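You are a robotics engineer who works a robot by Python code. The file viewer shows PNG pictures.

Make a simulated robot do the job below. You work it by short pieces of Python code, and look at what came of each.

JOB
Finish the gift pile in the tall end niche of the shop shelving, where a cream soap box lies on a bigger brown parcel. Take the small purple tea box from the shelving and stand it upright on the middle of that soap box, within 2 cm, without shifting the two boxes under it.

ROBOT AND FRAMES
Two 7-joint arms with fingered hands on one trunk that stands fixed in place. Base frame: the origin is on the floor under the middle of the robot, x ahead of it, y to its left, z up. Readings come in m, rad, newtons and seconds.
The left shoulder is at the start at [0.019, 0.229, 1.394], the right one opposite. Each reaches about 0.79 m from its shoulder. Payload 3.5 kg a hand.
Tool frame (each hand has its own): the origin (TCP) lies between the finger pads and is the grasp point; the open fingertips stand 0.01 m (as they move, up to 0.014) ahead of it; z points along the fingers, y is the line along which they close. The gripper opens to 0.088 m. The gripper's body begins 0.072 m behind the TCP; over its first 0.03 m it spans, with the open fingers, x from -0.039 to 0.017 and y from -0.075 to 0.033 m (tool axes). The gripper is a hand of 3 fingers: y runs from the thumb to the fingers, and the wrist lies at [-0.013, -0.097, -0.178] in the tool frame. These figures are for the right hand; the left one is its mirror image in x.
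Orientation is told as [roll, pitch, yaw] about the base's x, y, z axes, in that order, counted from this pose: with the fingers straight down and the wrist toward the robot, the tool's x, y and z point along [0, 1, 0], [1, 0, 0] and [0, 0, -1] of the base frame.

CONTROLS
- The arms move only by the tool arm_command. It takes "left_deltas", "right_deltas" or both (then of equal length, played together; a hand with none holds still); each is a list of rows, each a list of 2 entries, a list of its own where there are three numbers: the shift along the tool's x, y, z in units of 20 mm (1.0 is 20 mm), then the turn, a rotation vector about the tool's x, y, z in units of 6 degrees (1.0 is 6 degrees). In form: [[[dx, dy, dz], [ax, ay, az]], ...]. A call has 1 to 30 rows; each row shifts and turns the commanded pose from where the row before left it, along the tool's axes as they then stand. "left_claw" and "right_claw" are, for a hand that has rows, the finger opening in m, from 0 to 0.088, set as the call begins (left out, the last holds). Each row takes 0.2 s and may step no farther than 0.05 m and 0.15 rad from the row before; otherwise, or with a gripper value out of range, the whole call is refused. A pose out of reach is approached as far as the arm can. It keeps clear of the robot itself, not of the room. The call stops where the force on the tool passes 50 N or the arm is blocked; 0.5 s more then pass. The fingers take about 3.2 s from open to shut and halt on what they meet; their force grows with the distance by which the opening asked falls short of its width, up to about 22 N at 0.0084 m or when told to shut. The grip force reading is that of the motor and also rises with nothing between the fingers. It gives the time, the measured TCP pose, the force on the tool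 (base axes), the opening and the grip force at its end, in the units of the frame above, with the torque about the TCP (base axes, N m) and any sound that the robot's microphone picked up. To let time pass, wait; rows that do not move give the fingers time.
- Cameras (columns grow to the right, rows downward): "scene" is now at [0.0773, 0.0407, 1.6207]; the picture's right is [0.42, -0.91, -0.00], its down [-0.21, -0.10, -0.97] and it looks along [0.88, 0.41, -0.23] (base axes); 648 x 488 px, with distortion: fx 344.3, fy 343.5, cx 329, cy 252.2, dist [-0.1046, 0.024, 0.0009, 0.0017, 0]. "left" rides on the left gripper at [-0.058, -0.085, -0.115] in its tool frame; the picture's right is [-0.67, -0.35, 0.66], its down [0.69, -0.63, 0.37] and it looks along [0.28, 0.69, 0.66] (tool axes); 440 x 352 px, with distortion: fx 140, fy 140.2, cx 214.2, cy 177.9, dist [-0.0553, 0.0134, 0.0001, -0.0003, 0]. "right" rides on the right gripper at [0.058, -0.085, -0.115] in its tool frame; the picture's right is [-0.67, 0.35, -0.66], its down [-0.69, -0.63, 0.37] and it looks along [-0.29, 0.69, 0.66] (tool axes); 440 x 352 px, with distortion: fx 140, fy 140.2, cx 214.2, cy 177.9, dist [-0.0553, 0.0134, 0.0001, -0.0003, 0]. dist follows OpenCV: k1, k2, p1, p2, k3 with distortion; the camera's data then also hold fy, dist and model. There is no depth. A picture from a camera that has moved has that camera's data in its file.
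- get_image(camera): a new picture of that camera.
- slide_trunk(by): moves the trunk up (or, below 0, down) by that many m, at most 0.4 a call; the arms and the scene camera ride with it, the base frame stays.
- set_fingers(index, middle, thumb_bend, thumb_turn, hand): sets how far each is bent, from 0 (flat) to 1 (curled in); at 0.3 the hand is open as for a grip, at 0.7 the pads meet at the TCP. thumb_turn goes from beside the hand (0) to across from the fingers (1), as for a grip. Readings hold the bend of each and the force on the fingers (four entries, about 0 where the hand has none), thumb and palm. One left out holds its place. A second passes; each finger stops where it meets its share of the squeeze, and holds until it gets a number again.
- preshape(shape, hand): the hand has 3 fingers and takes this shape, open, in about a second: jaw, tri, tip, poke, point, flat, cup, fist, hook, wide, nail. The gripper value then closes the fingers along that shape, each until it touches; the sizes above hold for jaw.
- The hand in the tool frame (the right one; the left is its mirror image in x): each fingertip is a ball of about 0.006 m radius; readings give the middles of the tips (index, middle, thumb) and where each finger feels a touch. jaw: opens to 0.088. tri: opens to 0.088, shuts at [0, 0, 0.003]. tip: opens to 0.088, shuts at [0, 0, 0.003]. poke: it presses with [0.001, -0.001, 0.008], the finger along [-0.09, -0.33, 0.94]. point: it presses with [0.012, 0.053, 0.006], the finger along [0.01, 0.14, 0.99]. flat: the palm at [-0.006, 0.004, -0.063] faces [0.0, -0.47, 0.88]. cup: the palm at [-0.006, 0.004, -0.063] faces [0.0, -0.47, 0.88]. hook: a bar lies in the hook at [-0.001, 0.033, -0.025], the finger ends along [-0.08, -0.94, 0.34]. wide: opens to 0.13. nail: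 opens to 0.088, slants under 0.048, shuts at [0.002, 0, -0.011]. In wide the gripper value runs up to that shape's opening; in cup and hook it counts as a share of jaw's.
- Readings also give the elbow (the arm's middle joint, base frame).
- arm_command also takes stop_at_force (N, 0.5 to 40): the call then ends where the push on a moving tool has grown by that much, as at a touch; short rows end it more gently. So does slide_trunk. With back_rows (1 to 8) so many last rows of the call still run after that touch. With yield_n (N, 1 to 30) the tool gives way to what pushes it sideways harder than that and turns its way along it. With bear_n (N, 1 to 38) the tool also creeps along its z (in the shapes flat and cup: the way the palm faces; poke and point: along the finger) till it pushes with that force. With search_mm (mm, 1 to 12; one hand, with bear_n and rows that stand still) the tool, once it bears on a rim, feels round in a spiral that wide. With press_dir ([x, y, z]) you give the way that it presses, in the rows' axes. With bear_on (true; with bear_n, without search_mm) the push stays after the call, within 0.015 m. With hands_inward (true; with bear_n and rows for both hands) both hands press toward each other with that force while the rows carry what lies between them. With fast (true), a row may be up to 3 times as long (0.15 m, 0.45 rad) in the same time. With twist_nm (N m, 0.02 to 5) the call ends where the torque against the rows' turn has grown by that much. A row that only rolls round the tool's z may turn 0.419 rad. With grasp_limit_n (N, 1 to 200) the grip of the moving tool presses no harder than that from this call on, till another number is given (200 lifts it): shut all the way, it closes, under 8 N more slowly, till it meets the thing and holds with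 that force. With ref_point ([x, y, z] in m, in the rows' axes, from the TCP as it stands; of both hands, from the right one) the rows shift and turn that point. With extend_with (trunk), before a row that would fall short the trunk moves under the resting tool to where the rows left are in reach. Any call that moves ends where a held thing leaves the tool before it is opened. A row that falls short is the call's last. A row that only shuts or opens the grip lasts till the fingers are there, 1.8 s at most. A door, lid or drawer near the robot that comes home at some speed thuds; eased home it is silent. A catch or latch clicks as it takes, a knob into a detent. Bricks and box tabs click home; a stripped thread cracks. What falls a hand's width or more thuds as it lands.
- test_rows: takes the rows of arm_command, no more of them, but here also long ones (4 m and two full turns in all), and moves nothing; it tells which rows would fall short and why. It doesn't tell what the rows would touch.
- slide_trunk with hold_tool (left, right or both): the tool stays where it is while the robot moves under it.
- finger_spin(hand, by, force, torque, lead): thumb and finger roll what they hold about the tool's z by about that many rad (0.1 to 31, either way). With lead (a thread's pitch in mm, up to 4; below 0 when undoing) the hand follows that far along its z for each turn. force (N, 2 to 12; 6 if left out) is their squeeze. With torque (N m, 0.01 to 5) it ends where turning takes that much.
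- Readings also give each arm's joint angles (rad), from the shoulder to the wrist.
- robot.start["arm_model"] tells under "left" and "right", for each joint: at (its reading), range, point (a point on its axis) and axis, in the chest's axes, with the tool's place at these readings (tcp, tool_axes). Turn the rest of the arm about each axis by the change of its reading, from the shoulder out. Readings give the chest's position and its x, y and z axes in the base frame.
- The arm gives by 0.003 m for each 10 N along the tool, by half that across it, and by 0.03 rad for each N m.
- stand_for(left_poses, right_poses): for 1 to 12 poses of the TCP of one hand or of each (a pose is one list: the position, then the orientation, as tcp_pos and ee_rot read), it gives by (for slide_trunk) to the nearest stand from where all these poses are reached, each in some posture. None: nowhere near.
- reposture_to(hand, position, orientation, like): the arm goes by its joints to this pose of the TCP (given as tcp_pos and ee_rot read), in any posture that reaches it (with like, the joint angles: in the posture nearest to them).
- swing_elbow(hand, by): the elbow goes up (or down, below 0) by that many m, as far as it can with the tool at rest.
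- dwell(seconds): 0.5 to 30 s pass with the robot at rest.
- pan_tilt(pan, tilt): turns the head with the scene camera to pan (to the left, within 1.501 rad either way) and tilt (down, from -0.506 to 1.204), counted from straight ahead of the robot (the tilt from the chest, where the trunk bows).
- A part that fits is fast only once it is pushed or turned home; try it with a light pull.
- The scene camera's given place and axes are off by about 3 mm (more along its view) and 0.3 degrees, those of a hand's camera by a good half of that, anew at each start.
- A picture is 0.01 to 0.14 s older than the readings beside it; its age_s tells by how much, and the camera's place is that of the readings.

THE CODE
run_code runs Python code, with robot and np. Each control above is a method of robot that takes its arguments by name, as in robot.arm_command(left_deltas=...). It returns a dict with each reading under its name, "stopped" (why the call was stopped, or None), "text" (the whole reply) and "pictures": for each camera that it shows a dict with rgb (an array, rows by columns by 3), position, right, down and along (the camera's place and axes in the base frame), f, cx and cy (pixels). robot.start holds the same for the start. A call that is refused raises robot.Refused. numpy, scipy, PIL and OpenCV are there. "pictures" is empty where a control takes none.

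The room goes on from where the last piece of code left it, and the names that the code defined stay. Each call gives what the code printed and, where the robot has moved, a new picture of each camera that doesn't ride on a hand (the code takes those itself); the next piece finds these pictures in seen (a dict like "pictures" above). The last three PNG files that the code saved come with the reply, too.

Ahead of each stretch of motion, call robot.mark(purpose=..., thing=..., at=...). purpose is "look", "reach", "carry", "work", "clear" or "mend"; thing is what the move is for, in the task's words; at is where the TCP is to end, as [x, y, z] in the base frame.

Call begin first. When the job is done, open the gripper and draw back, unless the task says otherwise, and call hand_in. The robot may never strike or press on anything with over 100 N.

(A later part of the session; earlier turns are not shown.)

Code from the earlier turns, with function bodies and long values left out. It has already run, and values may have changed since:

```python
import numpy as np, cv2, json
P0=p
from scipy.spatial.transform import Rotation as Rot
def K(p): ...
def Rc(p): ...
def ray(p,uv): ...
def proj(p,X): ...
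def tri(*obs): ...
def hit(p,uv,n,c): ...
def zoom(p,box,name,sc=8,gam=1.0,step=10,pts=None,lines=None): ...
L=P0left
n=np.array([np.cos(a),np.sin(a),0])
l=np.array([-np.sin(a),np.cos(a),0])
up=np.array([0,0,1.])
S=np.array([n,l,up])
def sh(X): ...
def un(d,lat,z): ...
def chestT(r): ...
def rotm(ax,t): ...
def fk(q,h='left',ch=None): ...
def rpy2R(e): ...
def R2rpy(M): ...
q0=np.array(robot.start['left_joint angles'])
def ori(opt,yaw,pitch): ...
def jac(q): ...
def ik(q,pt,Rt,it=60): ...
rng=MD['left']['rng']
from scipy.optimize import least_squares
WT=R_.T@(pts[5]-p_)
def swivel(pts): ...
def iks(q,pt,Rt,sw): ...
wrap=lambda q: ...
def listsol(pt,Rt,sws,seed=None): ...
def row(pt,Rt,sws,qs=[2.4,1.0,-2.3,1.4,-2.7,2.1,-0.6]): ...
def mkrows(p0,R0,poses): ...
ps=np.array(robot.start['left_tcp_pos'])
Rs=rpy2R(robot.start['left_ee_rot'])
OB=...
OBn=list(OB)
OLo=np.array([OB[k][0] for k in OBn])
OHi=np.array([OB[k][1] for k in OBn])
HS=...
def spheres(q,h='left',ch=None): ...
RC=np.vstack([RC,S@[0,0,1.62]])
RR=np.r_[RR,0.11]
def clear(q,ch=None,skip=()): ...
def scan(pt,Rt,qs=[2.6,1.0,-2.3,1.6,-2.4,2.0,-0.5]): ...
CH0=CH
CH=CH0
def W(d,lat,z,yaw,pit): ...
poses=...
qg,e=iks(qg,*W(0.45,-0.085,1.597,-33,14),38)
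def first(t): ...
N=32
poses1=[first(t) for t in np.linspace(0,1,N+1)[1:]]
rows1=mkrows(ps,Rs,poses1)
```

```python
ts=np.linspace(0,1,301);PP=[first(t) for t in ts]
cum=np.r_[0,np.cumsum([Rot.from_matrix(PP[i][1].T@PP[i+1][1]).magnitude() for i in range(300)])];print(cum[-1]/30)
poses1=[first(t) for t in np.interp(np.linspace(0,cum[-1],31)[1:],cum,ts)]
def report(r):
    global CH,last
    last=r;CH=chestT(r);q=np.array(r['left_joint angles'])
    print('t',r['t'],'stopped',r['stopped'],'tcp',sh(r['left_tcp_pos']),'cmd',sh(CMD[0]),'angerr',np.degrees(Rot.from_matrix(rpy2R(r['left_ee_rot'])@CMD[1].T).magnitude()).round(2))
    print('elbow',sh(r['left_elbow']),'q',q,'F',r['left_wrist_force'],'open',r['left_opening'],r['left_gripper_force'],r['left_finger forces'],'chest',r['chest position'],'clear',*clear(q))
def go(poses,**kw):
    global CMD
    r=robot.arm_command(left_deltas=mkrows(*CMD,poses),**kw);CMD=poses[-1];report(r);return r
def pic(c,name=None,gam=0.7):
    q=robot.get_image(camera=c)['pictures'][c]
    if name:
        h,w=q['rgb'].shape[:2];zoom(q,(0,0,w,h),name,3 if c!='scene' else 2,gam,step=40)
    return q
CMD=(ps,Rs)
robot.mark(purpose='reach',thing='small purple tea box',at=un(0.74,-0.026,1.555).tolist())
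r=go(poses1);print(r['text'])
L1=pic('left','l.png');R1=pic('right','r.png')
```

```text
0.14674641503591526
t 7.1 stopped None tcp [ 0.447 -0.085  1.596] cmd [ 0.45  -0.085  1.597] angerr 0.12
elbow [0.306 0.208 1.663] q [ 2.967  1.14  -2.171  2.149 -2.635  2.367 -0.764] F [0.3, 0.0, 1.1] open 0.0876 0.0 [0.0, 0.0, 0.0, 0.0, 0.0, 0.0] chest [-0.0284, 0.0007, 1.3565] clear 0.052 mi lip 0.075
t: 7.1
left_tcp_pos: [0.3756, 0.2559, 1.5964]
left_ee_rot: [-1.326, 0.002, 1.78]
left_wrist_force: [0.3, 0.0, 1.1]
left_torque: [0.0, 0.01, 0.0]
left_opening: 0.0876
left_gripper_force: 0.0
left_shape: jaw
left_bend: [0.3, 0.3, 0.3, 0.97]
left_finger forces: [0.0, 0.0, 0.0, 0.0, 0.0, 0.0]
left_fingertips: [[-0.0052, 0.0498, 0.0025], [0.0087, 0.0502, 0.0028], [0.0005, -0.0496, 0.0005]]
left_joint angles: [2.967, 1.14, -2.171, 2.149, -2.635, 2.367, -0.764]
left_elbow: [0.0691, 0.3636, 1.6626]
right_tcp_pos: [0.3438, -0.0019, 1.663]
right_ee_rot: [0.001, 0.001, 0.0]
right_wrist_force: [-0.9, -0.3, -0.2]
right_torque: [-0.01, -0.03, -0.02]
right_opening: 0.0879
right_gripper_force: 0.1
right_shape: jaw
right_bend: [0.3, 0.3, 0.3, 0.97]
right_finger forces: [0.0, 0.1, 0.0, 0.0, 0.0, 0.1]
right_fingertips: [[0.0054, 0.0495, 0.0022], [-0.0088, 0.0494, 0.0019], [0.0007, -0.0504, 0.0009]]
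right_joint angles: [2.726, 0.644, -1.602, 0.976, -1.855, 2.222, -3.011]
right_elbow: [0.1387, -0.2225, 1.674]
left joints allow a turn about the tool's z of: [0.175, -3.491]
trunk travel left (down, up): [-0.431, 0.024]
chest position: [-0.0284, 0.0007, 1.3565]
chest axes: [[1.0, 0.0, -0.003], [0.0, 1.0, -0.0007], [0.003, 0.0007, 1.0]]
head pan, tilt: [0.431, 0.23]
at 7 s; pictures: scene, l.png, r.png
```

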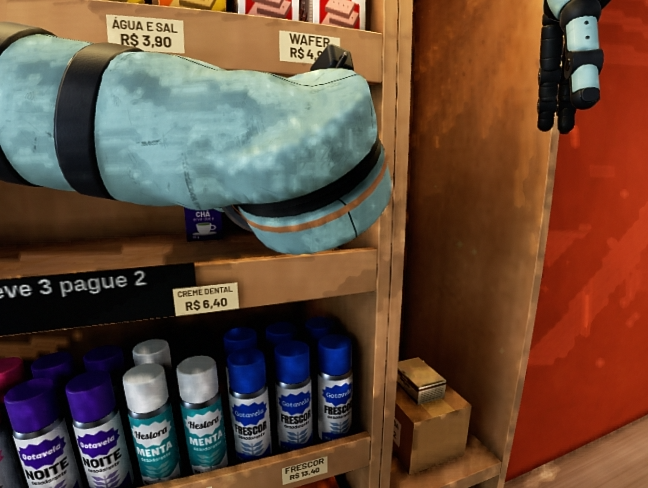

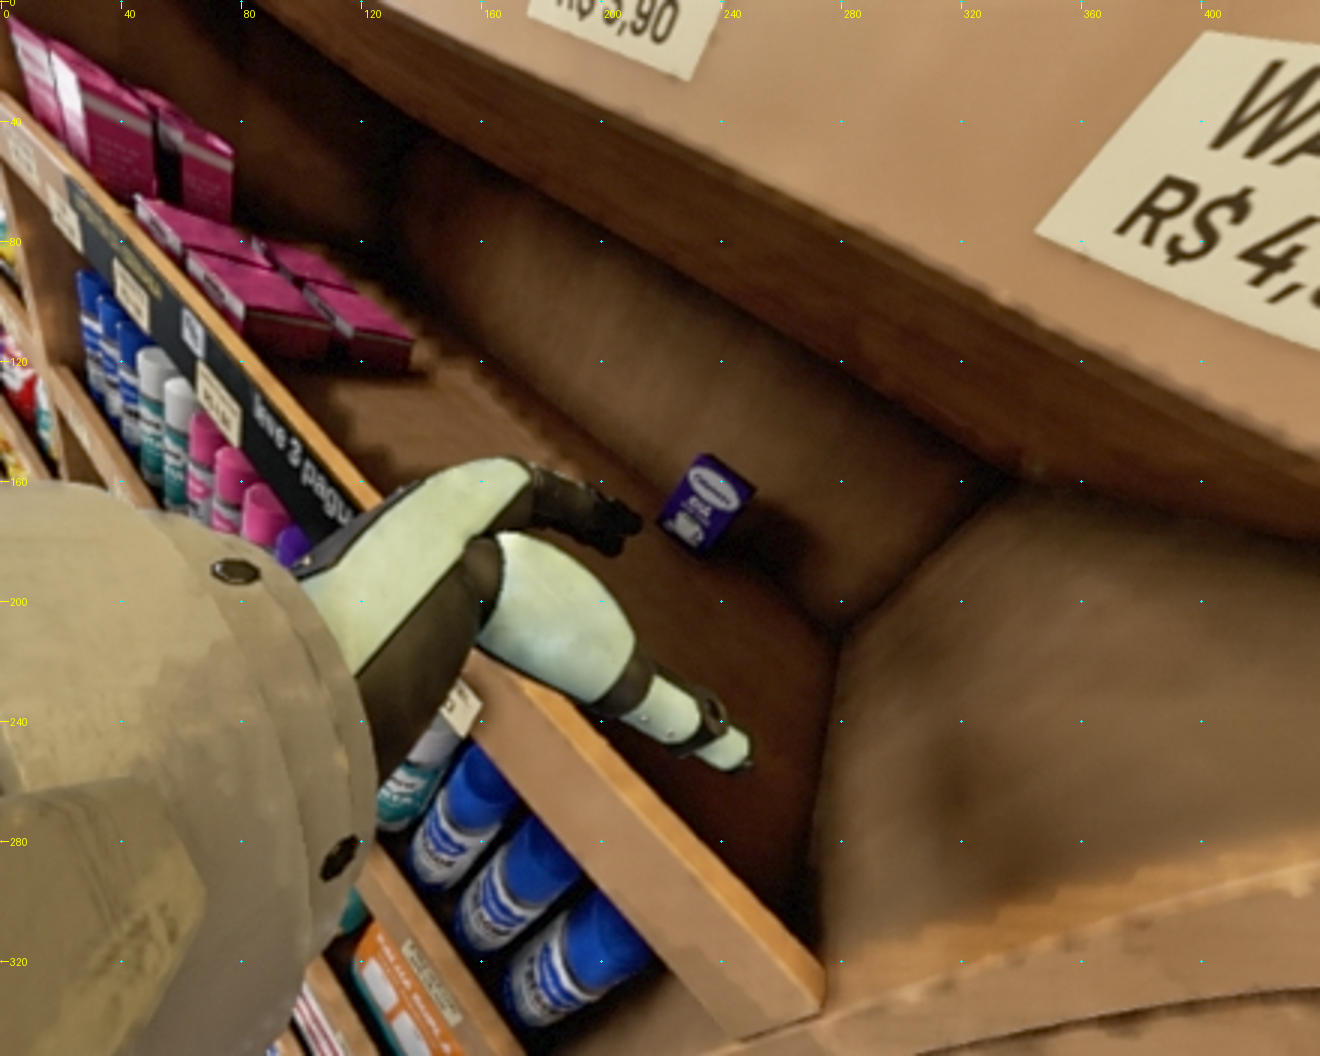

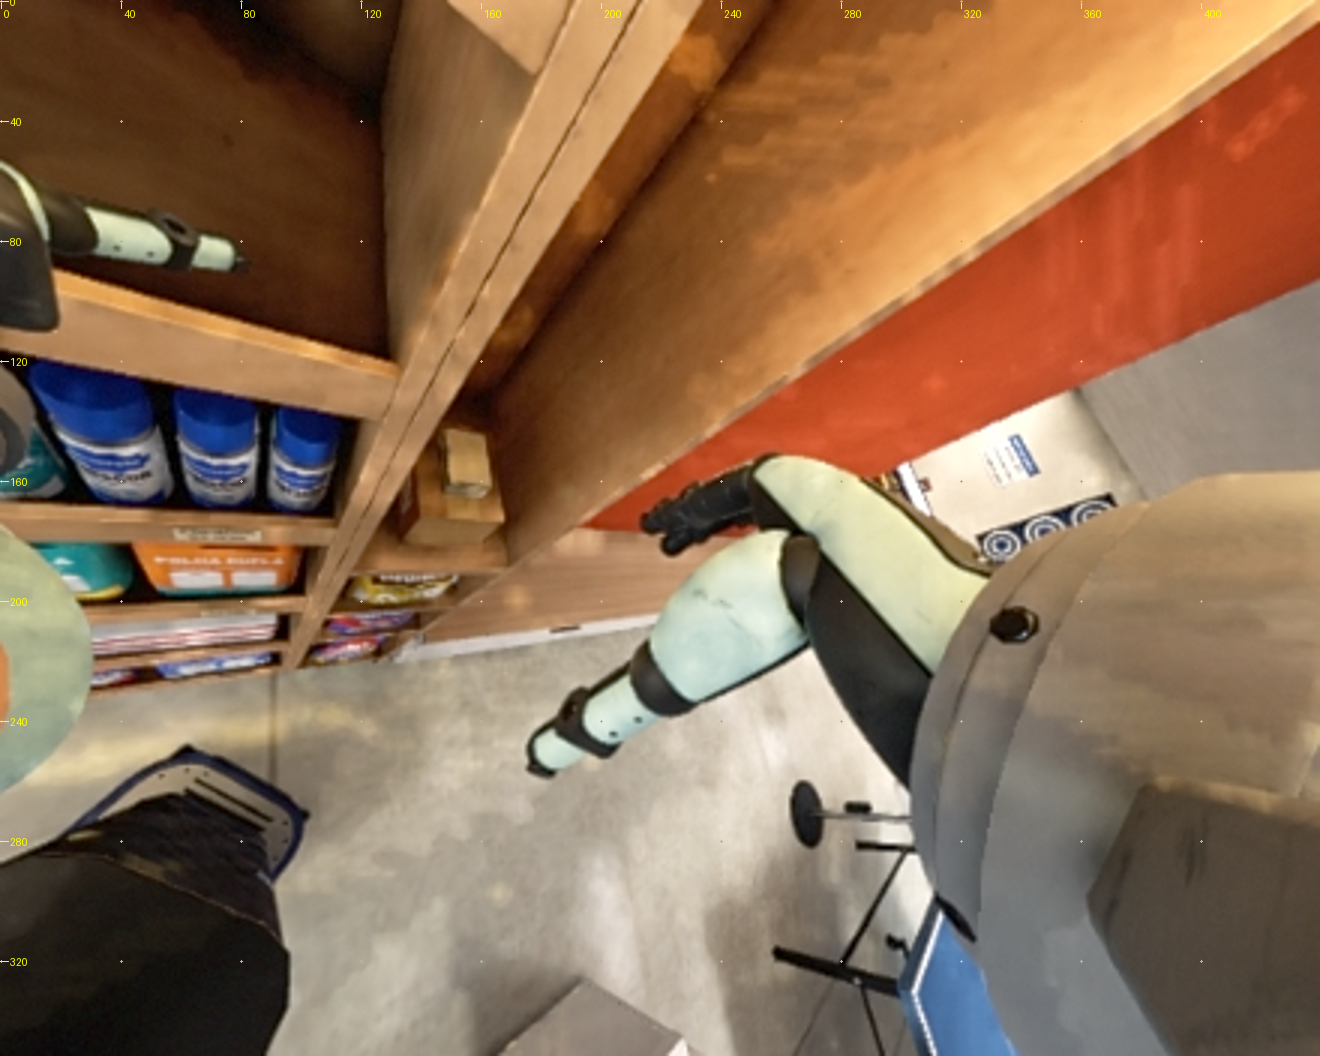

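```python
S1=seen['scene'];q=np.array(last['left_joint angles']);p,Rr,pts,axs=fk(q)
print('wrist',sh(pts[5]),proj(S1,pts[5]),'j5',sh(pts[4]),proj(S1,pts[4]),'ax6',sh(axs[5]),'cam',sh(L1['position']),proj(S1,L1['position']))
def atdist(p,uv,X):
    o,d=ray(p,uv);return o+d*np.linalg.norm((X-o)[:2])/np.linalg.norm(d[:2])
for uv in[(305,254),(330,68),(392,185)]:print(uv,sh(atdist(S1,uv,pts[5]))-sh(pts[5]))
print('camtop',sh(atdist(S1,(335,44),L1['position']))-sh(L1['position']))
for t in(0,0.3,0.6):
    c=pts[4]+(pts[5]-pts[4])*t;print(t,proj(S1,c),sh(c))
c=pts[4]+(pts[5]-pts[4])*0.3
for uv in[(90,42),(90,196)]:print(uv,sh(atdist(S1,uv,c))-sh(c))
zoom(L1,(205,140,275,200),'a.png',14,0.55)
zoom(S1,(200,20,420,270),'b.png',4,0.6,step=20)
print('lip corner',tri((P0,(376.5,249)),(L,(242.5,131.5)),(L1,(273.5,336))))
print('back corner',sh(tri((P0,(298,226)),(L1,(280,212)))[0]),sh(tri((P0,(298,119)),(L1,(335,160)))[0]))
```

```text
wrist [ 0.244 -0.07   1.63 ] [[296.683 152.379]] j5 [0.294 0.114 1.668] [[-137.01    71.637]] ax6 [-0.394  0.47   0.79 ] cam [ 0.319 -0.102  1.682] [[312.854  80.846]]
(305, 254) [-0.001 -0.003 -0.049]
(330, 68) [-0.005 -0.015  0.038]
(392, 185) [-0.017 -0.041 -0.015]
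camtop [-0.005 -0.014  0.024]
0 [[-137.01    71.637]] [0.294 0.114 1.668]
0.3 [[  6.377 100.284]] [0.279 0.059 1.656]
0.6 [[130.329 121.452]] [0.264 0.004 1.645]
(90, 42) [ 0.012 -0.035  0.031]
(90, 196) [ 0.01  -0.028 -0.046]
lip corner (array([0.462, 0.157, 1.529]), [[-1.5, 0.7], [0.6, -0.4], [1.4, -0.4]])
back corner [ 0.785 -0.212  1.507] [ 0.66  -0.182  1.707]
at 7 s; pictures: a.png, b.png
```

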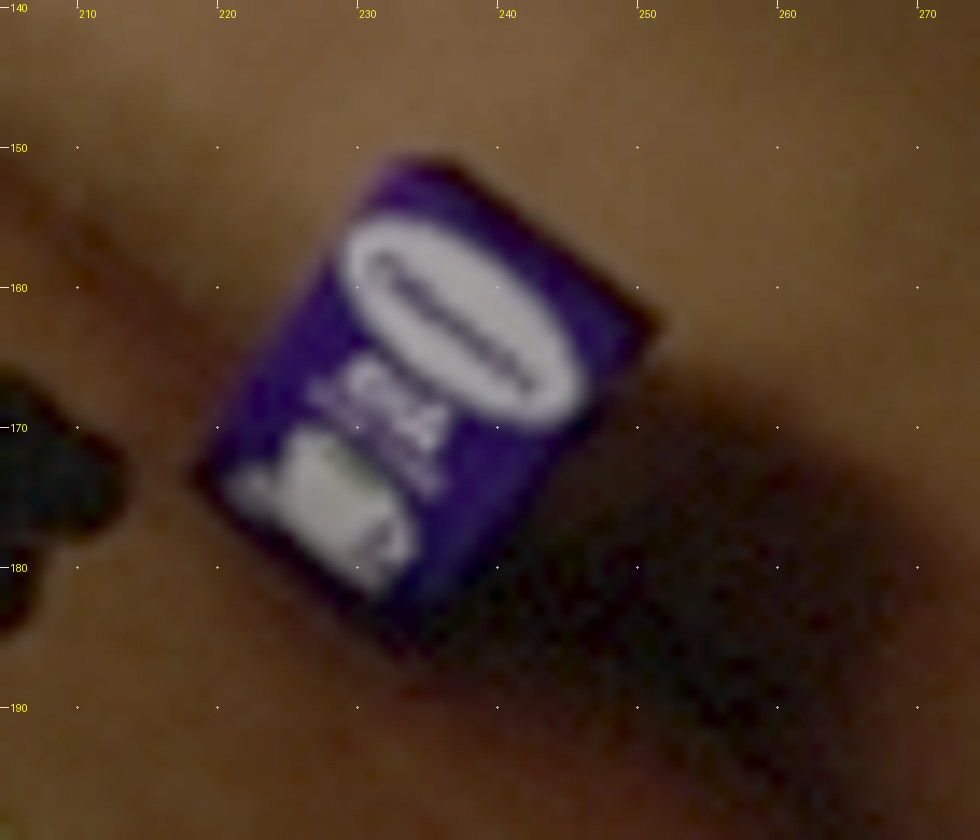

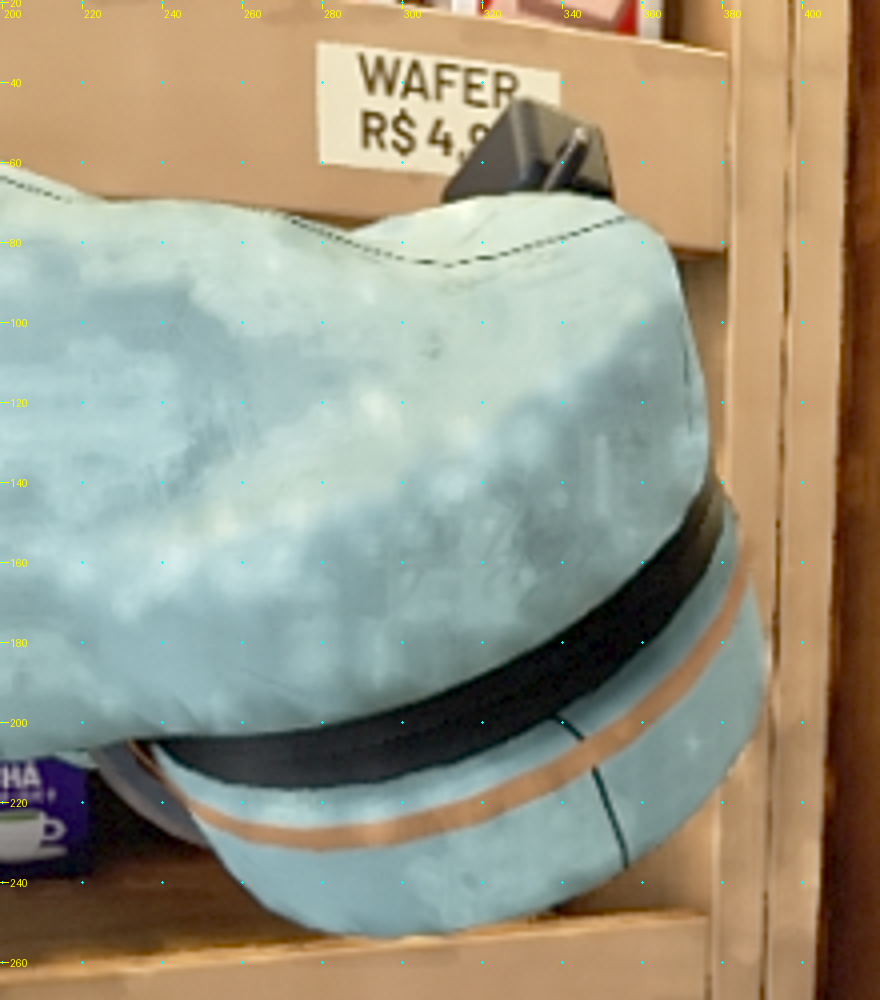

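```python
for nm,o in dict(oval=((P0,(202.2,200.5)),(L1,(237.6,162.5))),cup=((P0,(203.3,223.6)),(L1,(229.3,173))),BL=((P0,(187.3,240.5)),(L1,(218.2,173.5))),BR=((P0,(223.5,238.2)),(L1,(232.5,186.3))),TL=((P0,(183,190.5)),(L1,(232.2,151.3)))).items():
    X,e=tri(*o);print(nm,sh(X),e)
for uv in[(232.2,151.3),(236.7,150.7),(251.7,162.7)]:print(sh(hit(L1,uv,up,1.591)))
for uv in[(218.2,173.5),(232.5,186.3)]:print(sh(hit(L1,uv,up,1.504)))
for uv in[(279,215),(274,260),(272,300)]:print('floor',sh(hit(L1,uv,l,-0.215)))
for uv in[(130,20),(260,73),(430,148)]:print('upper lip',sh(hit(L1,uv,n,0.436)))
from scipy.interpolate import PchipInterpolator
def path(wps,N=None,step=0.016,ease=True):
    wps=np.array(wps,float);D=np.diff(wps,axis=0)
    s=np.r_[0,np.cumsum(np.sqrt((D[:,:3]**2).sum(1)+(np.radians(D[:,3:])**2).sum(1)*0.15**2))]
    N=N or int(np.ceil(s[-1]/step))+2
    u=np.linspace(0,1,N+1)[1:]
    if ease:u=0.45*u+0.55*(3*u**2-2*u**3)
    return [W(*w) for w in PchipInterpolator(s,wps)(u*s[-1])]
def show(poses,k=2):
    for p,Rr in poses[::-1][::k][::-1]:
        print(sh(p),'wr',sh(p+Rr@WT),'cam',sh(p+Rr@[-0.058,-0.085,-0.115]))
w0=(0.45,-0.085,1.597,-33,14)
pin=path([w0,(0.53,-0.066,1.588,-22,14),(0.60,-0.044,1.581,-11,15),(0.665,-0.028,1.573,-3,17)])
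show(pin,1);print(robot.test_rows(left_deltas=mkrows(*CMD,pin))['text'])
for p,Rr in pin[2::3]:scan(p,Rr)
```

```text
oval [ 0.681 -0.023  1.577] [[-1.3, -1.2], [0.1, 1.0]]
cup [ 0.679 -0.022  1.539] [[-1.5, -1.2], [0.2, 1.1]]
BL [0.688 0.007 1.511] [[-1.8, -1.4], [0.2, 1.2]]
BR [ 0.683 -0.052  1.512] [[-2.2, -1.3], [0.4, 1.5]]
TL [0.672 0.005 1.595] [[-1.0, -1.2], [0.0, 0.9]]
[0.695 0.013 1.591]
[0.736 0.015 1.591]
[ 0.729 -0.045  1.591]
[0.71  0.016 1.504]
[ 0.706 -0.045  1.504]
floor [ 0.796 -0.215  1.494]
floor [ 0.569 -0.215  1.506]
floor [ 0.482 -0.215  1.517]
upper lip [0.436 0.121 1.704]
upper lip [ 0.436 -0.051  1.713]
upper lip [ 0.436 -0.156  1.719]
[ 0.457 -0.084  1.596] wr [ 0.257 -0.072  1.627] cam [ 0.329 -0.104  1.68 ]
[ 0.466 -0.082  1.595] wr [ 0.266 -0.074  1.626] cam [ 0.339 -0.104  1.679]
[ 0.477 -0.079  1.594] wr [ 0.277 -0.077  1.625] cam [ 0.351 -0.105  1.678]
[ 0.49  -0.076  1.592] wr [ 0.289 -0.08   1.623] cam [ 0.364 -0.106  1.677]
[ 0.504 -0.073  1.591] wr [ 0.304 -0.084  1.621] cam [ 0.379 -0.107  1.675]
[ 0.519 -0.069  1.589] wr [ 0.319 -0.087  1.62 ] cam [ 0.395 -0.108  1.673]
[ 0.534 -0.065  1.588] wr [ 0.335 -0.091  1.618] cam [ 0.412 -0.108  1.672]
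[ 0.55  -0.06   1.586] wr [ 0.352 -0.095  1.617] cam [ 0.43  -0.109  1.67 ]
[ 0.565 -0.055  1.585] wr [ 0.37  -0.098  1.616] cam [ 0.448 -0.109  1.669]
[ 0.581 -0.05   1.583] wr [ 0.388 -0.102  1.616] cam [ 0.467 -0.109  1.668]
[ 0.596 -0.045  1.581] wr [ 0.405 -0.105  1.615] cam [ 0.485 -0.109  1.667]
[ 0.611 -0.041  1.58 ] wr [ 0.422 -0.108  1.614] cam [ 0.502 -0.109  1.666]
[ 0.625 -0.037  1.578] wr [ 0.439 -0.11   1.614] cam [ 0.519 -0.109  1.665]
[ 0.637 -0.034  1.577] wr [ 0.454 -0.112  1.613] cam [ 0.534 -0.109  1.664]
[ 0.649 -0.032  1.575] wr [ 0.467 -0.114  1.613] cam [ 0.548 -0.108  1.663]
[ 0.658 -0.03   1.574] wr [ 0.478 -0.115  1.613] cam [ 0.559 -0.108  1.663]
[ 0.665 -0.028  1.573] wr [ 0.486 -0.116  1.613] cam [ 0.568 -0.108  1.662]
every row is in reach
left fingertips at the last pose, as now bent (base frame): [[0.458, 0.487, 1.579], [0.455, 0.486, 1.565], [0.522, 0.412, 1.574]]
   39 el [0.313 0.206 1.657] wr [ 0.277 -0.077  1.624] [ 2.943  1.144 -2.253  2.11  -2.662  2.33  -0.74 ] (np.float64(0.048), 'palm', 'lip', np.float64(0.102))
   45 el [0.336 0.203 1.644] wr [ 0.277 -0.077  1.624] [ 2.834  1.198 -2.109  2.114 -2.847  2.511 -0.898] (np.float64(0.048), 'palm', 'lip', np.float64(0.102))
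   36 el [0.305 0.196 1.663] wr [ 0.319 -0.087  1.62 ] [ 2.962  1.087 -2.434  2.029 -2.583  2.192 -0.633] (np.float64(0.033), 'cam', 'upper', np.float64(0.119))
   45 el [0.338 0.198 1.644] wr [ 0.319 -0.087  1.62 ] [ 2.83   1.181 -2.243  2.035 -2.826  2.428 -0.832] (np.float64(0.033), 'cam', 'upper', np.float64(0.119))
   36 el [0.315 0.18  1.66 ] wr [ 0.37  -0.098  1.616] [ 2.893  1.06  -2.519  1.908 -2.597  2.171 -0.625] (np.float64(0.014), 'cam2', 'upper', np.float64(0.146))
   45 el [0.345 0.187 1.641] wr [ 0.37  -0.098  1.616] [ 2.782  1.158 -2.34   1.914 -2.834  2.389 -0.81 ] (np.float64(0.014), 'cam2', 'upper', np.float64(0.151))
   39 el [0.34  0.166 1.647] wr [ 0.422 -0.108  1.614] [ 2.769  1.072 -2.512  1.758 -2.674  2.22  -0.697] (np.float64(0.017), 'cam2', 'upper', np.float64(0.151))
   45 el [0.357 0.171 1.635] wr [ 0.422 -0.108  1.614] [ 2.702  1.134 -2.392  1.762 -2.834  2.355 -0.816] (np.float64(0.017), 'cam2', 'upper', np.float64(0.159))
   39 el [0.354 0.149 1.638] wr [ 0.467 -0.114  1.613] [ 2.678  1.054 -2.526  1.61  -2.662  2.186 -0.721] (np.float64(0.02), 'cam2', 'upper', np.float64(0.153))
   45 el [0.369 0.156 1.626] wr [ 0.467 -0.114  1.613] [ 2.617  1.113 -2.408  1.613 -2.816  2.309 -0.828] (np.float64(0.02), 'cam2', 'upper', np.float64(0.161))
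at 7 s; pictures: scene
```

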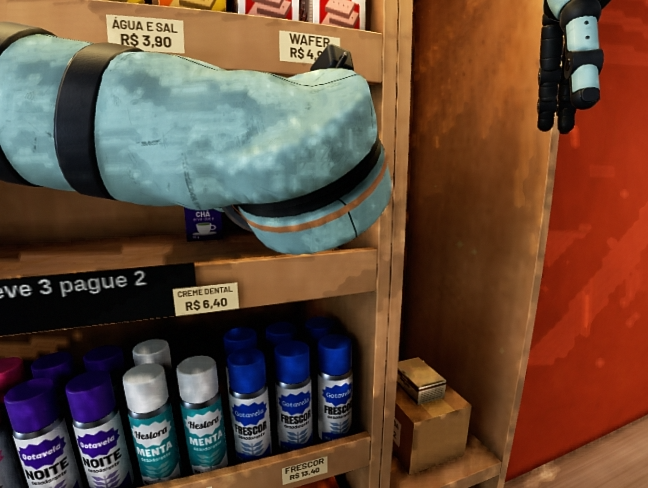

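```python
w1=(0.635,-0.030,1.575,-5,16)
pin=path([w0,(0.53,-0.063,1.585,-21,14),(0.59,-0.043,1.580,-11.5,15),w1])
print(robot.test_rows(left_deltas=mkrows(*CMD,pin))['text'])
r=go(pin)
L2=pic('left','l.png',0.6)
zoom(L2,(190,150,300,270),'a.png',9,0.55)
```

```text
every row is in reach
left fingertips at the last pose, as now bent (base frame): [[0.439, 0.466, 1.58], [0.436, 0.465, 1.567], [0.501, 0.388, 1.576]]
t 10.5 stopped None tcp [ 0.632 -0.031  1.578] cmd [ 0.635 -0.03   1.575] angerr 0.11
elbow [0.355 0.162 1.636] q [ 2.691  1.093 -2.463  1.677 -2.773  2.318 -0.794] F [1.1, 1.1, -0.3] open 0.0876 0.1 [0.1, 0.1, 0.0, 0.0, 0.0, 0.0] chest [-0.0271, 0.0012, 1.3568] clear 0.017 cam2 upper 0.156
at 10 s; pictures: scene, l.png, a.png
```

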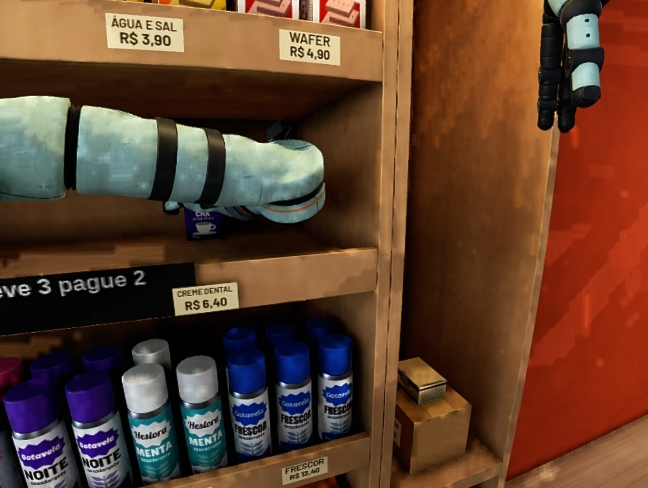

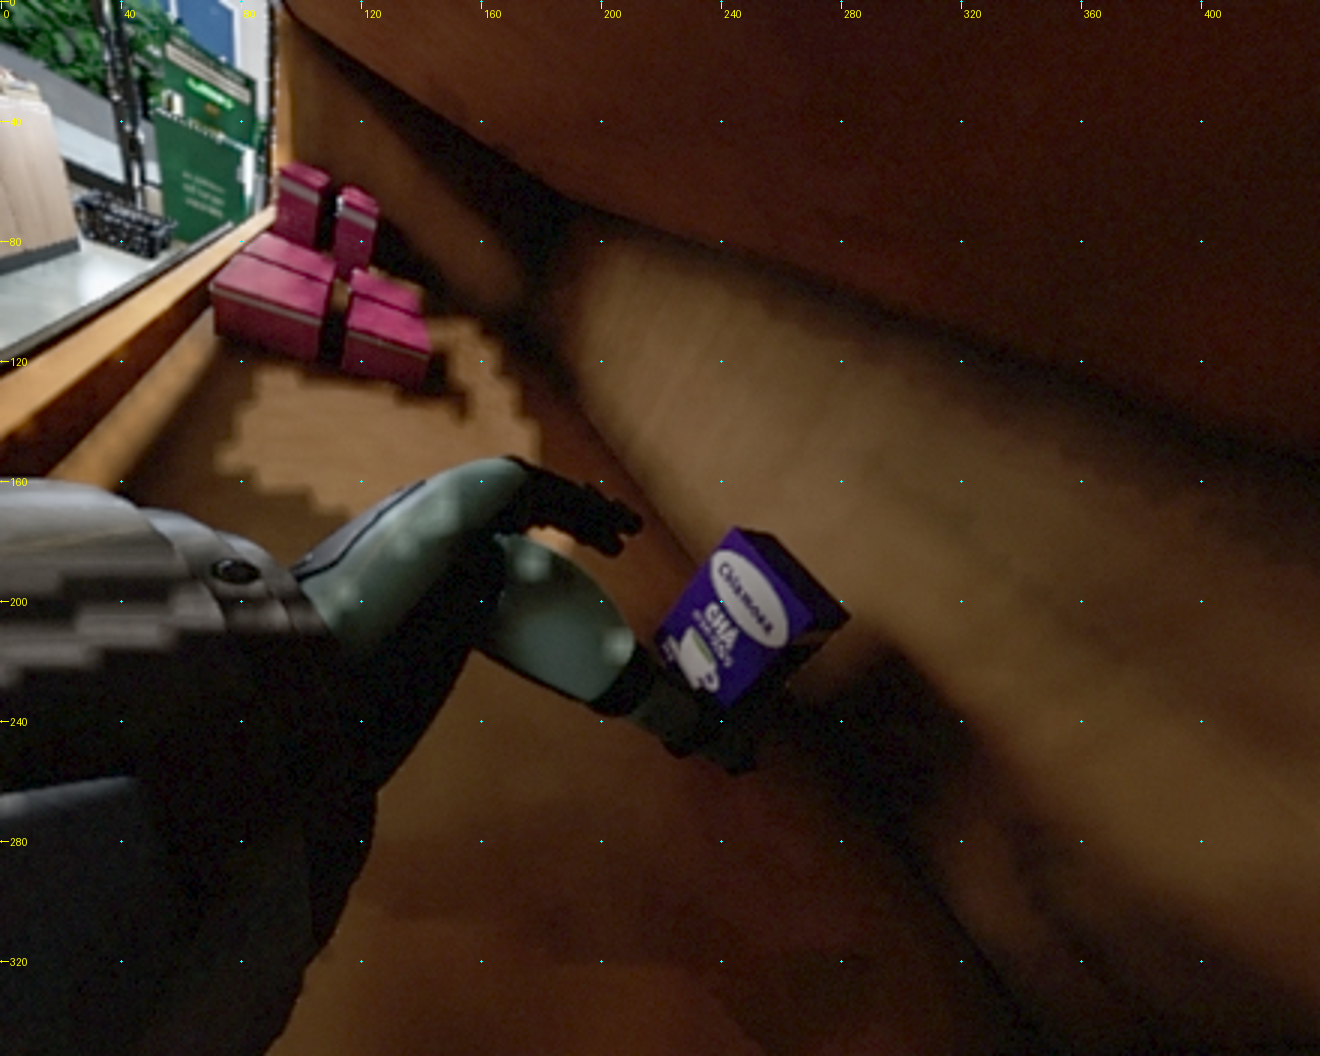

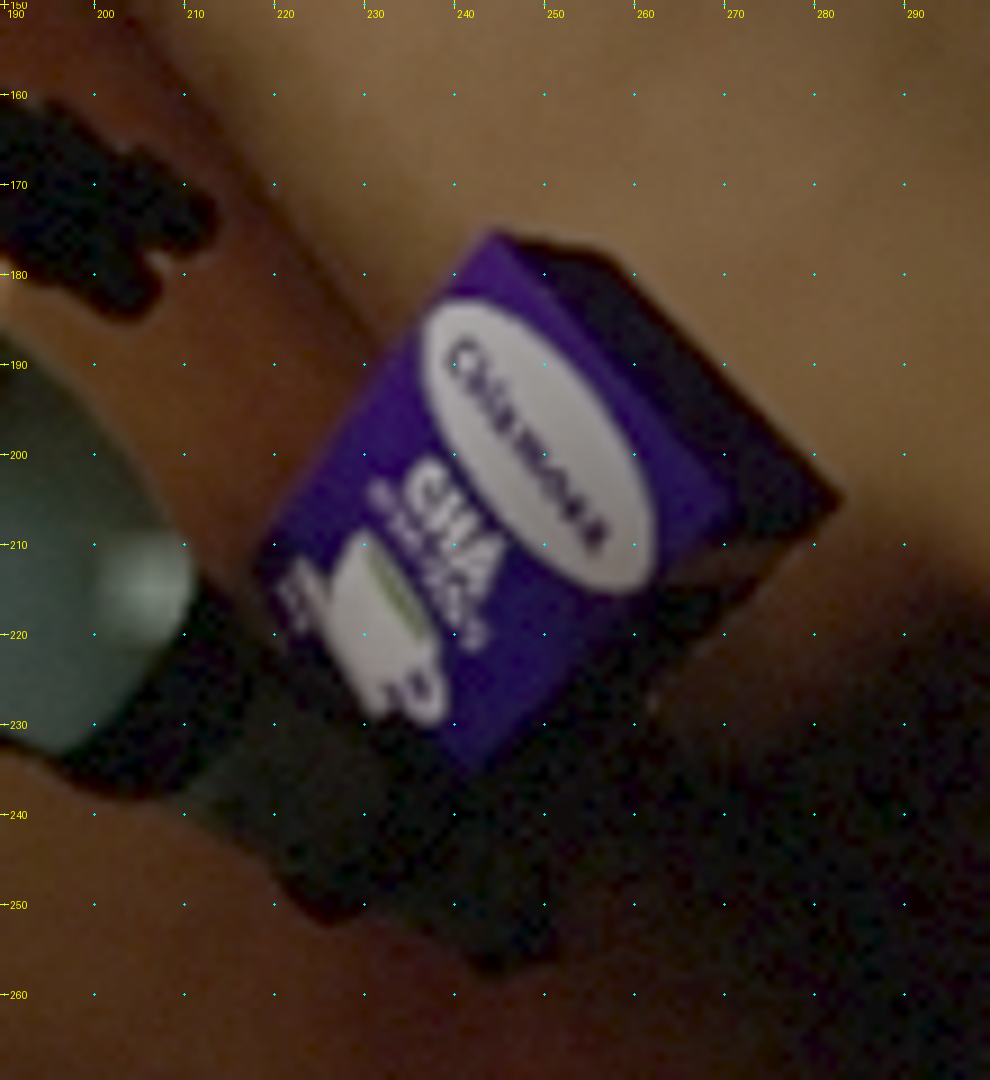

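```python
for nm,o in dict(oval=((P0,(202.2,200.5)),(L1,(237.6,162.5)),(L2,(249,198))),cup=((P0,(203.3,223.6)),(L1,(229.3,173)),(L2,(233.3,215.7))),TL=((P0,(183,190.5)),(L1,(232.2,151.3)),(L2,(244.3,174.8)))).items():
    X,e=tri(*o);print(nm,sh(X),e,' hand only',sh(tri(*o[1:])[0]),tri(*o[1:])[1])
def boxpt(x,c):
    d,lat,z,yaw,dd,w,h=x
    return un(d,lat,z)+rotm(up,yaw)@un(c[0]*dd/2,c[1]*w/2,c[2]*h)
obs=[(P0,(-1,1,0),(187.3,240.5)),(P0,(-1,-1,0),(223.5,238.2)),(P0,(-1,1,1),(182.7,190.5)),(P0,(-1,-1,1),(219.9,189.5)),
(L1,(-1,1,0),(218.2,173.5)),(L1,(-1,-1,0),(232.5,186.3)),(L1,(-1,1,1),(232.2,151.3)),(L1,(1,1,1),(236.7,150.7)),(L1,(1,-1,1),(251.7,162.7)),
(L2,(-1,1,1),(244.3,174.8)),(L2,(1,1,1),(257,177.5)),(L2,(1,-1,1),(283.3,204.8)),(L2,(-1,-1,1),(271.5,206)),(L2,(-1,1,0),(216,212.5))]
f=lambda x:np.concatenate([(proj(p,boxpt(x,c))[0]-uv)*(0.5 if p is P0 else 1) for p,c,uv in obs])
fit=least_squares(f,[0.71,-0.02,1.505,0,0.04,0.06,0.085]);TB=fit.x;print(TB,np.degrees(TB[3]));print(fit.fun.reshape(-1,2).T)
pc=np.array(last['left_tcp_pos']);Rm=rpy2R(last['left_ee_rot'])
tips=[pc+Rm@t for t in last['left_fingertips']]
print(proj(L2,tips),proj(seen['scene'],tips))
import itertools
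def edges(p,x):
    C=list(itertools.product((-1,1),(-1,1),(0,1)))
    return [(proj(p,boxpt(x,a))[0],proj(p,boxpt(x,b))[0]) for a,b in itertools.combinations(C,2) if sum(i!=j for i,j in zip(a,b))==1]
zoom(L2,(190,150,300,270),'a.png',9,0.45,lines=edges(L2,TB),pts=proj(L2,tips))
zoom(seen['scene'],(150,180,280,260),'b.png',9,0.55,lines=edges(seen['scene'],TB),pts=proj(seen['scene'],tips))
```

```text
oval [ 0.688 -0.022  1.577] [[-2.0, -1.3], [0.6, 0.6], [-0.6, 1.3]]  hand only [ 0.694 -0.018  1.575] [[-0.0, -0.0], [-0.0, 0.0]]
cup [ 0.687 -0.021  1.538] [[-2.2, -1.0], [0.7, 0.8], [-0.6, 0.8]]  hand only [ 0.693 -0.017  1.535] [[0.1, 0.2], [-0.0, -0.5]]
TL [0.686 0.007 1.594] [[-2.1, -1.1], [1.1, 0.4], [-1.4, 1.3]]  hand only [0.697 0.014 1.591] [[0.1, -0.3], [-0.2, 0.6]]
[ 0.706 -0.02   1.511  0.048  0.034  0.058  0.084] 2.7216129659515955
[[-1.266 -1.661 -1.16  -1.467 -0.211  0.638  1.153  0.364  1.322 -0.801 -0.449  0.085 -0.076  0.343]
 [-0.513 -0.72  -0.741 -0.863  1.148  0.745  0.074  0.098 -0.09   0.821 -0.008  0.046  0.316  0.333]]
[[211.095 173.766]
 [204.383 180.742]
 [243.855 248.355]] [[171.554 198.928]
 [171.678 208.138]
 [238.97  200.145]]
at 10 s; pictures: a.png, b.png
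```

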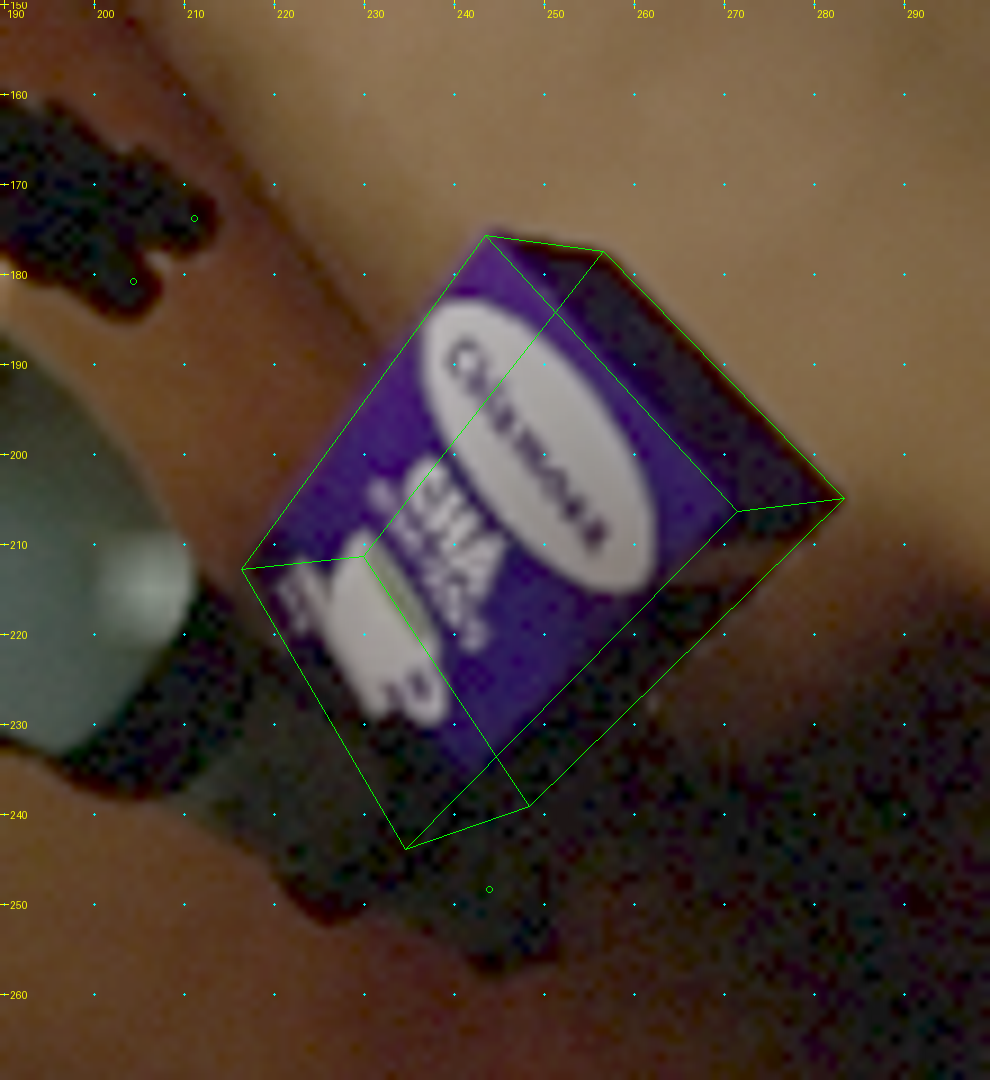

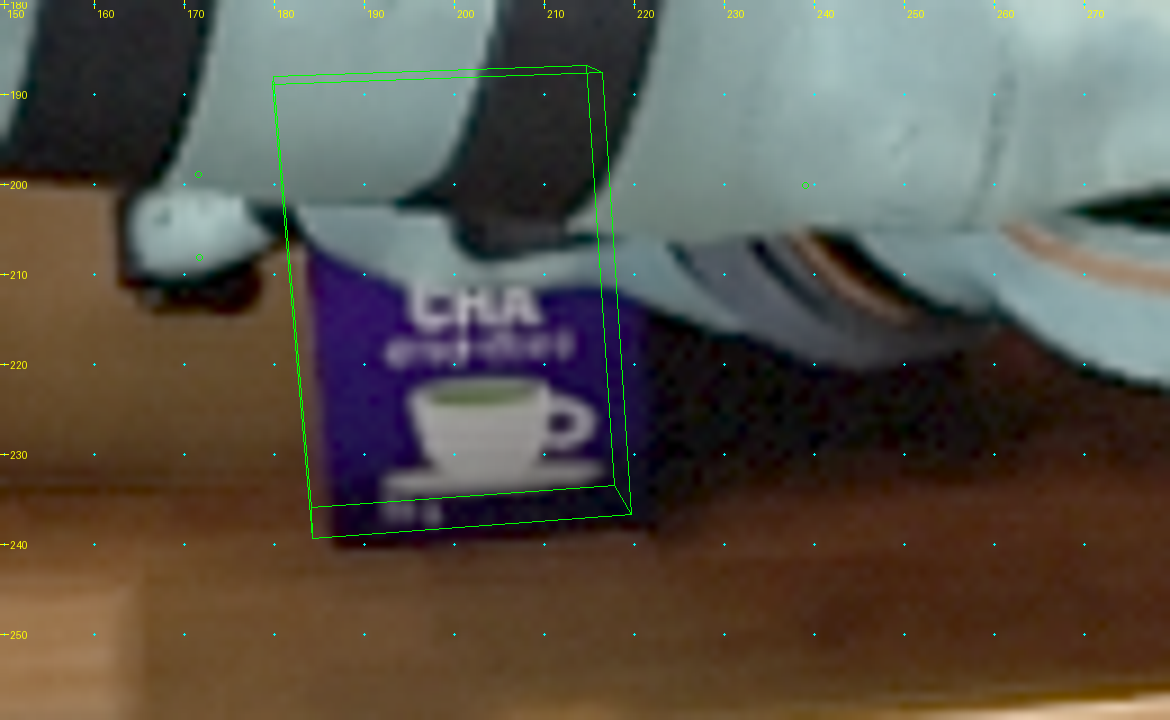

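```python
w2=(0.711,-0.019,1.554,1.5,17)
pin=path([w1,(0.675,-0.021,1.565,-0.5,16.5),w2],N=8)
print(robot.test_rows(left_deltas=mkrows(*CMD,pin))['text'])
robot.mark(purpose='reach',thing='small purple tea box',at=pin[-1][0].tolist())
r=go(pin)
L3=pic('left');S3=pic('scene')
def tipsnow():
    pc=np.array(last['left_tcp_pos']);Rm=rpy2R(last['left_ee_rot']);return [pc+Rm@t for t in last['left_fingertips']]
print([sh(t) for t in tipsnow()])
zoom(L3,(170,140,320,300),'a.png',7,0.45,lines=edges(L3,TB),pts=proj(L3,tipsnow()))
zoom(S3,(150,180,280,260),'b.png',9,0.55,pts=proj(S3,tipsnow()))
```

```text
every row is in reach
left fingertips at the last pose, as now bent (base frame): [[0.481, 0.524, 1.56], [0.478, 0.522, 1.546], [0.551, 0.454, 1.555]]
t 12.5 stopped None tcp [ 0.708 -0.017  1.556] cmd [ 0.711 -0.019  1.554] angerr 0.11
elbow [0.388 0.131 1.608] q [ 2.475  1.066 -2.442  1.391 -2.752  2.197 -0.784] F [-0.2, -0.1, 0.2] open 0.0877 0.1 [0.1, 0.0, 0.0, 0.0, 0.0, 0.1] chest [-0.0268, 0.0013, 1.3568] clear 0.035 mi floor 0.164
[array([0.711, 0.033, 1.56 ]), array([0.707, 0.034, 1.547]), array([ 0.71 , -0.066,  1.556])]
at 12 s; pictures: scene, a.png, b.png
```

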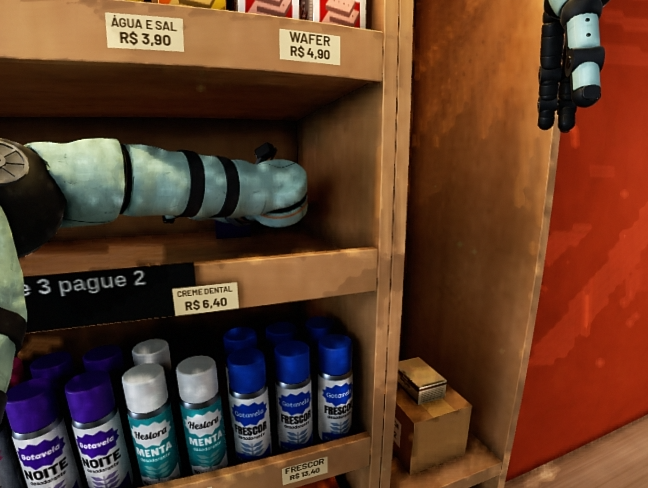

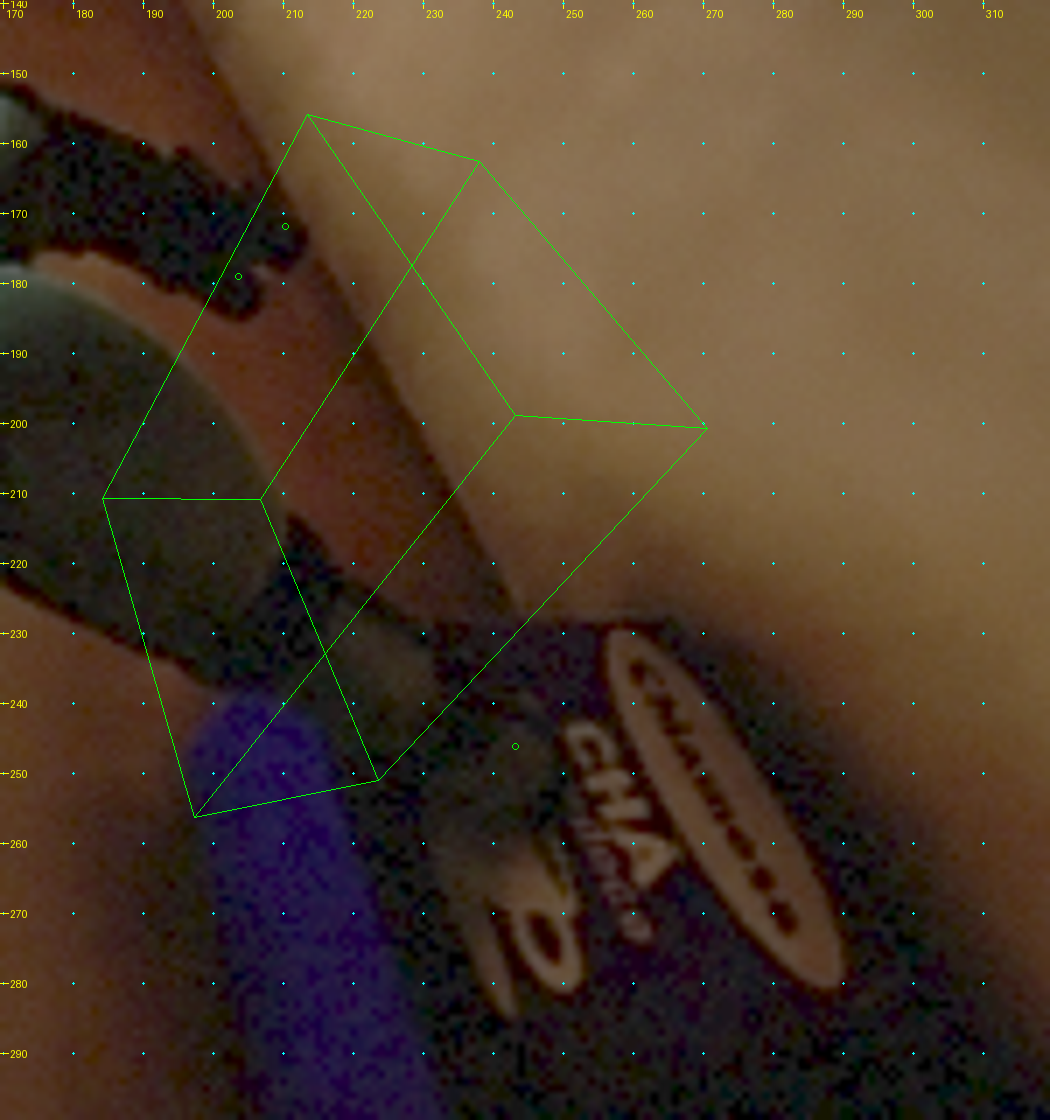

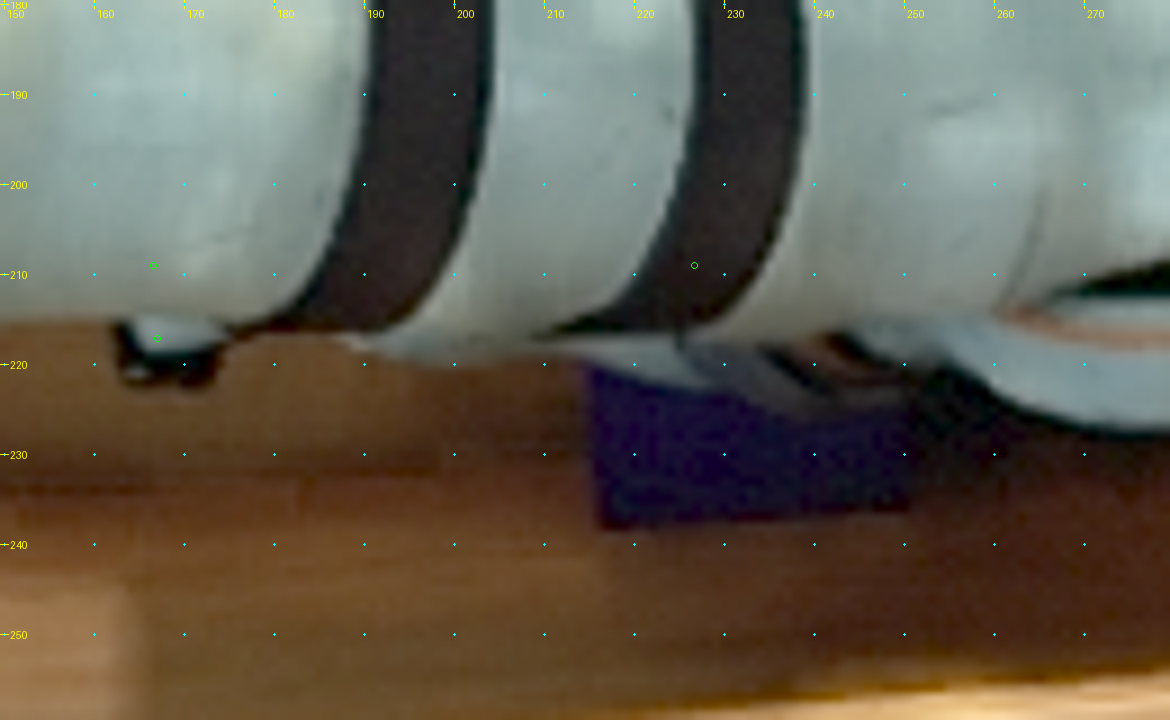

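```python
print(last['text'])
def avgpic(c,k=8):
    qs=[pic(c) for _ in range(k)];q=dict(qs[-1]);q['rgb']=np.mean([x['rgb'] for x in qs],0);return q
L3=avgpic('left',12);S3=avgpic('scene',6);R3=avgpic('right',6)
zoom(L3,(0,0,440,352),'l.png',3,0.5,step=40)
zoom(L3,(170,200,340,352),'a.png',7,0.4)
zoom(R3,(0,0,200,150),'b.png',6,0.5)
print(sh(hit(S3,(216,238.5),up,1.508)),sh(hit(S3,(250.5,236.3),up,1.508)),sh(hit(P0,(187.3,240.5),up,1.508)),sh(hit(P0,(223.5,238.2),up,1.508)))
```

```text
t: 12.5
left_tcp_pos: [0.5124, 0.4888, 1.5563]
left_ee_rot: [-1.276, 0.0, 2.382]
left_wrist_force: [-0.2, -0.1, 0.2]
left_torque: [0.01, -0.01, -0.01]
left_opening: 0.0877
left_gripper_force: 0.1
left_shape: jaw
left_bend: [0.3, 0.3, 0.3, 0.97]
left_finger forces: [0.1, 0.0, 0.0, 0.0, 0.0, 0.1]
left_fingertips: [[-0.0052, 0.0498, 0.0025], [0.0087, 0.0502, 0.0028], [0.0005, -0.0496, 0.0005]]
left_joint angles: [2.475, 1.066, -2.442, 1.391, -2.752, 2.197, -0.784]
left_elbow: [0.1817, 0.3672, 1.6076]
right_tcp_pos: [0.3429, -0.0001, 1.6644]
right_ee_rot: [0.001, 0.001, 0.0]
right_wrist_force: [0.0, 0.1, 1.3]
right_torque: [-0.02, -0.01, 0.01]
right_opening: 0.0879
right_gripper_force: 0.1
right_shape: jaw
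right_bend: [0.3, 0.3, 0.3, 0.97]
right_finger forces: [0.0, 0.0, 0.1, 0.0, 0.1, 0.1]
right_fingertips: [[0.0054, 0.0495, 0.0022], [-0.0088, 0.0494, 0.0019], [0.0007, -0.0504, 0.0009]]
right_joint angles: [2.73, 0.644, -1.604, 0.976, -1.855, 2.224, -3.012]
right_elbow: [0.1392, -0.2237, 1.6725]
left joints allow a turn about the tool's z of: [0.349, -3.665]
trunk travel left (down, up): [-0.431, 0.024]
chest position: [-0.0268, 0.0013, 1.3568]
chest axes: [[1.0, 0.0, -0.0038], [0.0, 1.0, -0.0011], [0.0038, 0.0011, 1.0]]
head pan, tilt: [0.431, 0.23]
[ 0.689 -0.044  1.508] [ 0.688 -0.103  1.508] [0.691 0.004 1.508] [ 0.689 -0.056  1.508]
at 12 s; pictures: l.png, a.png, b.png
```

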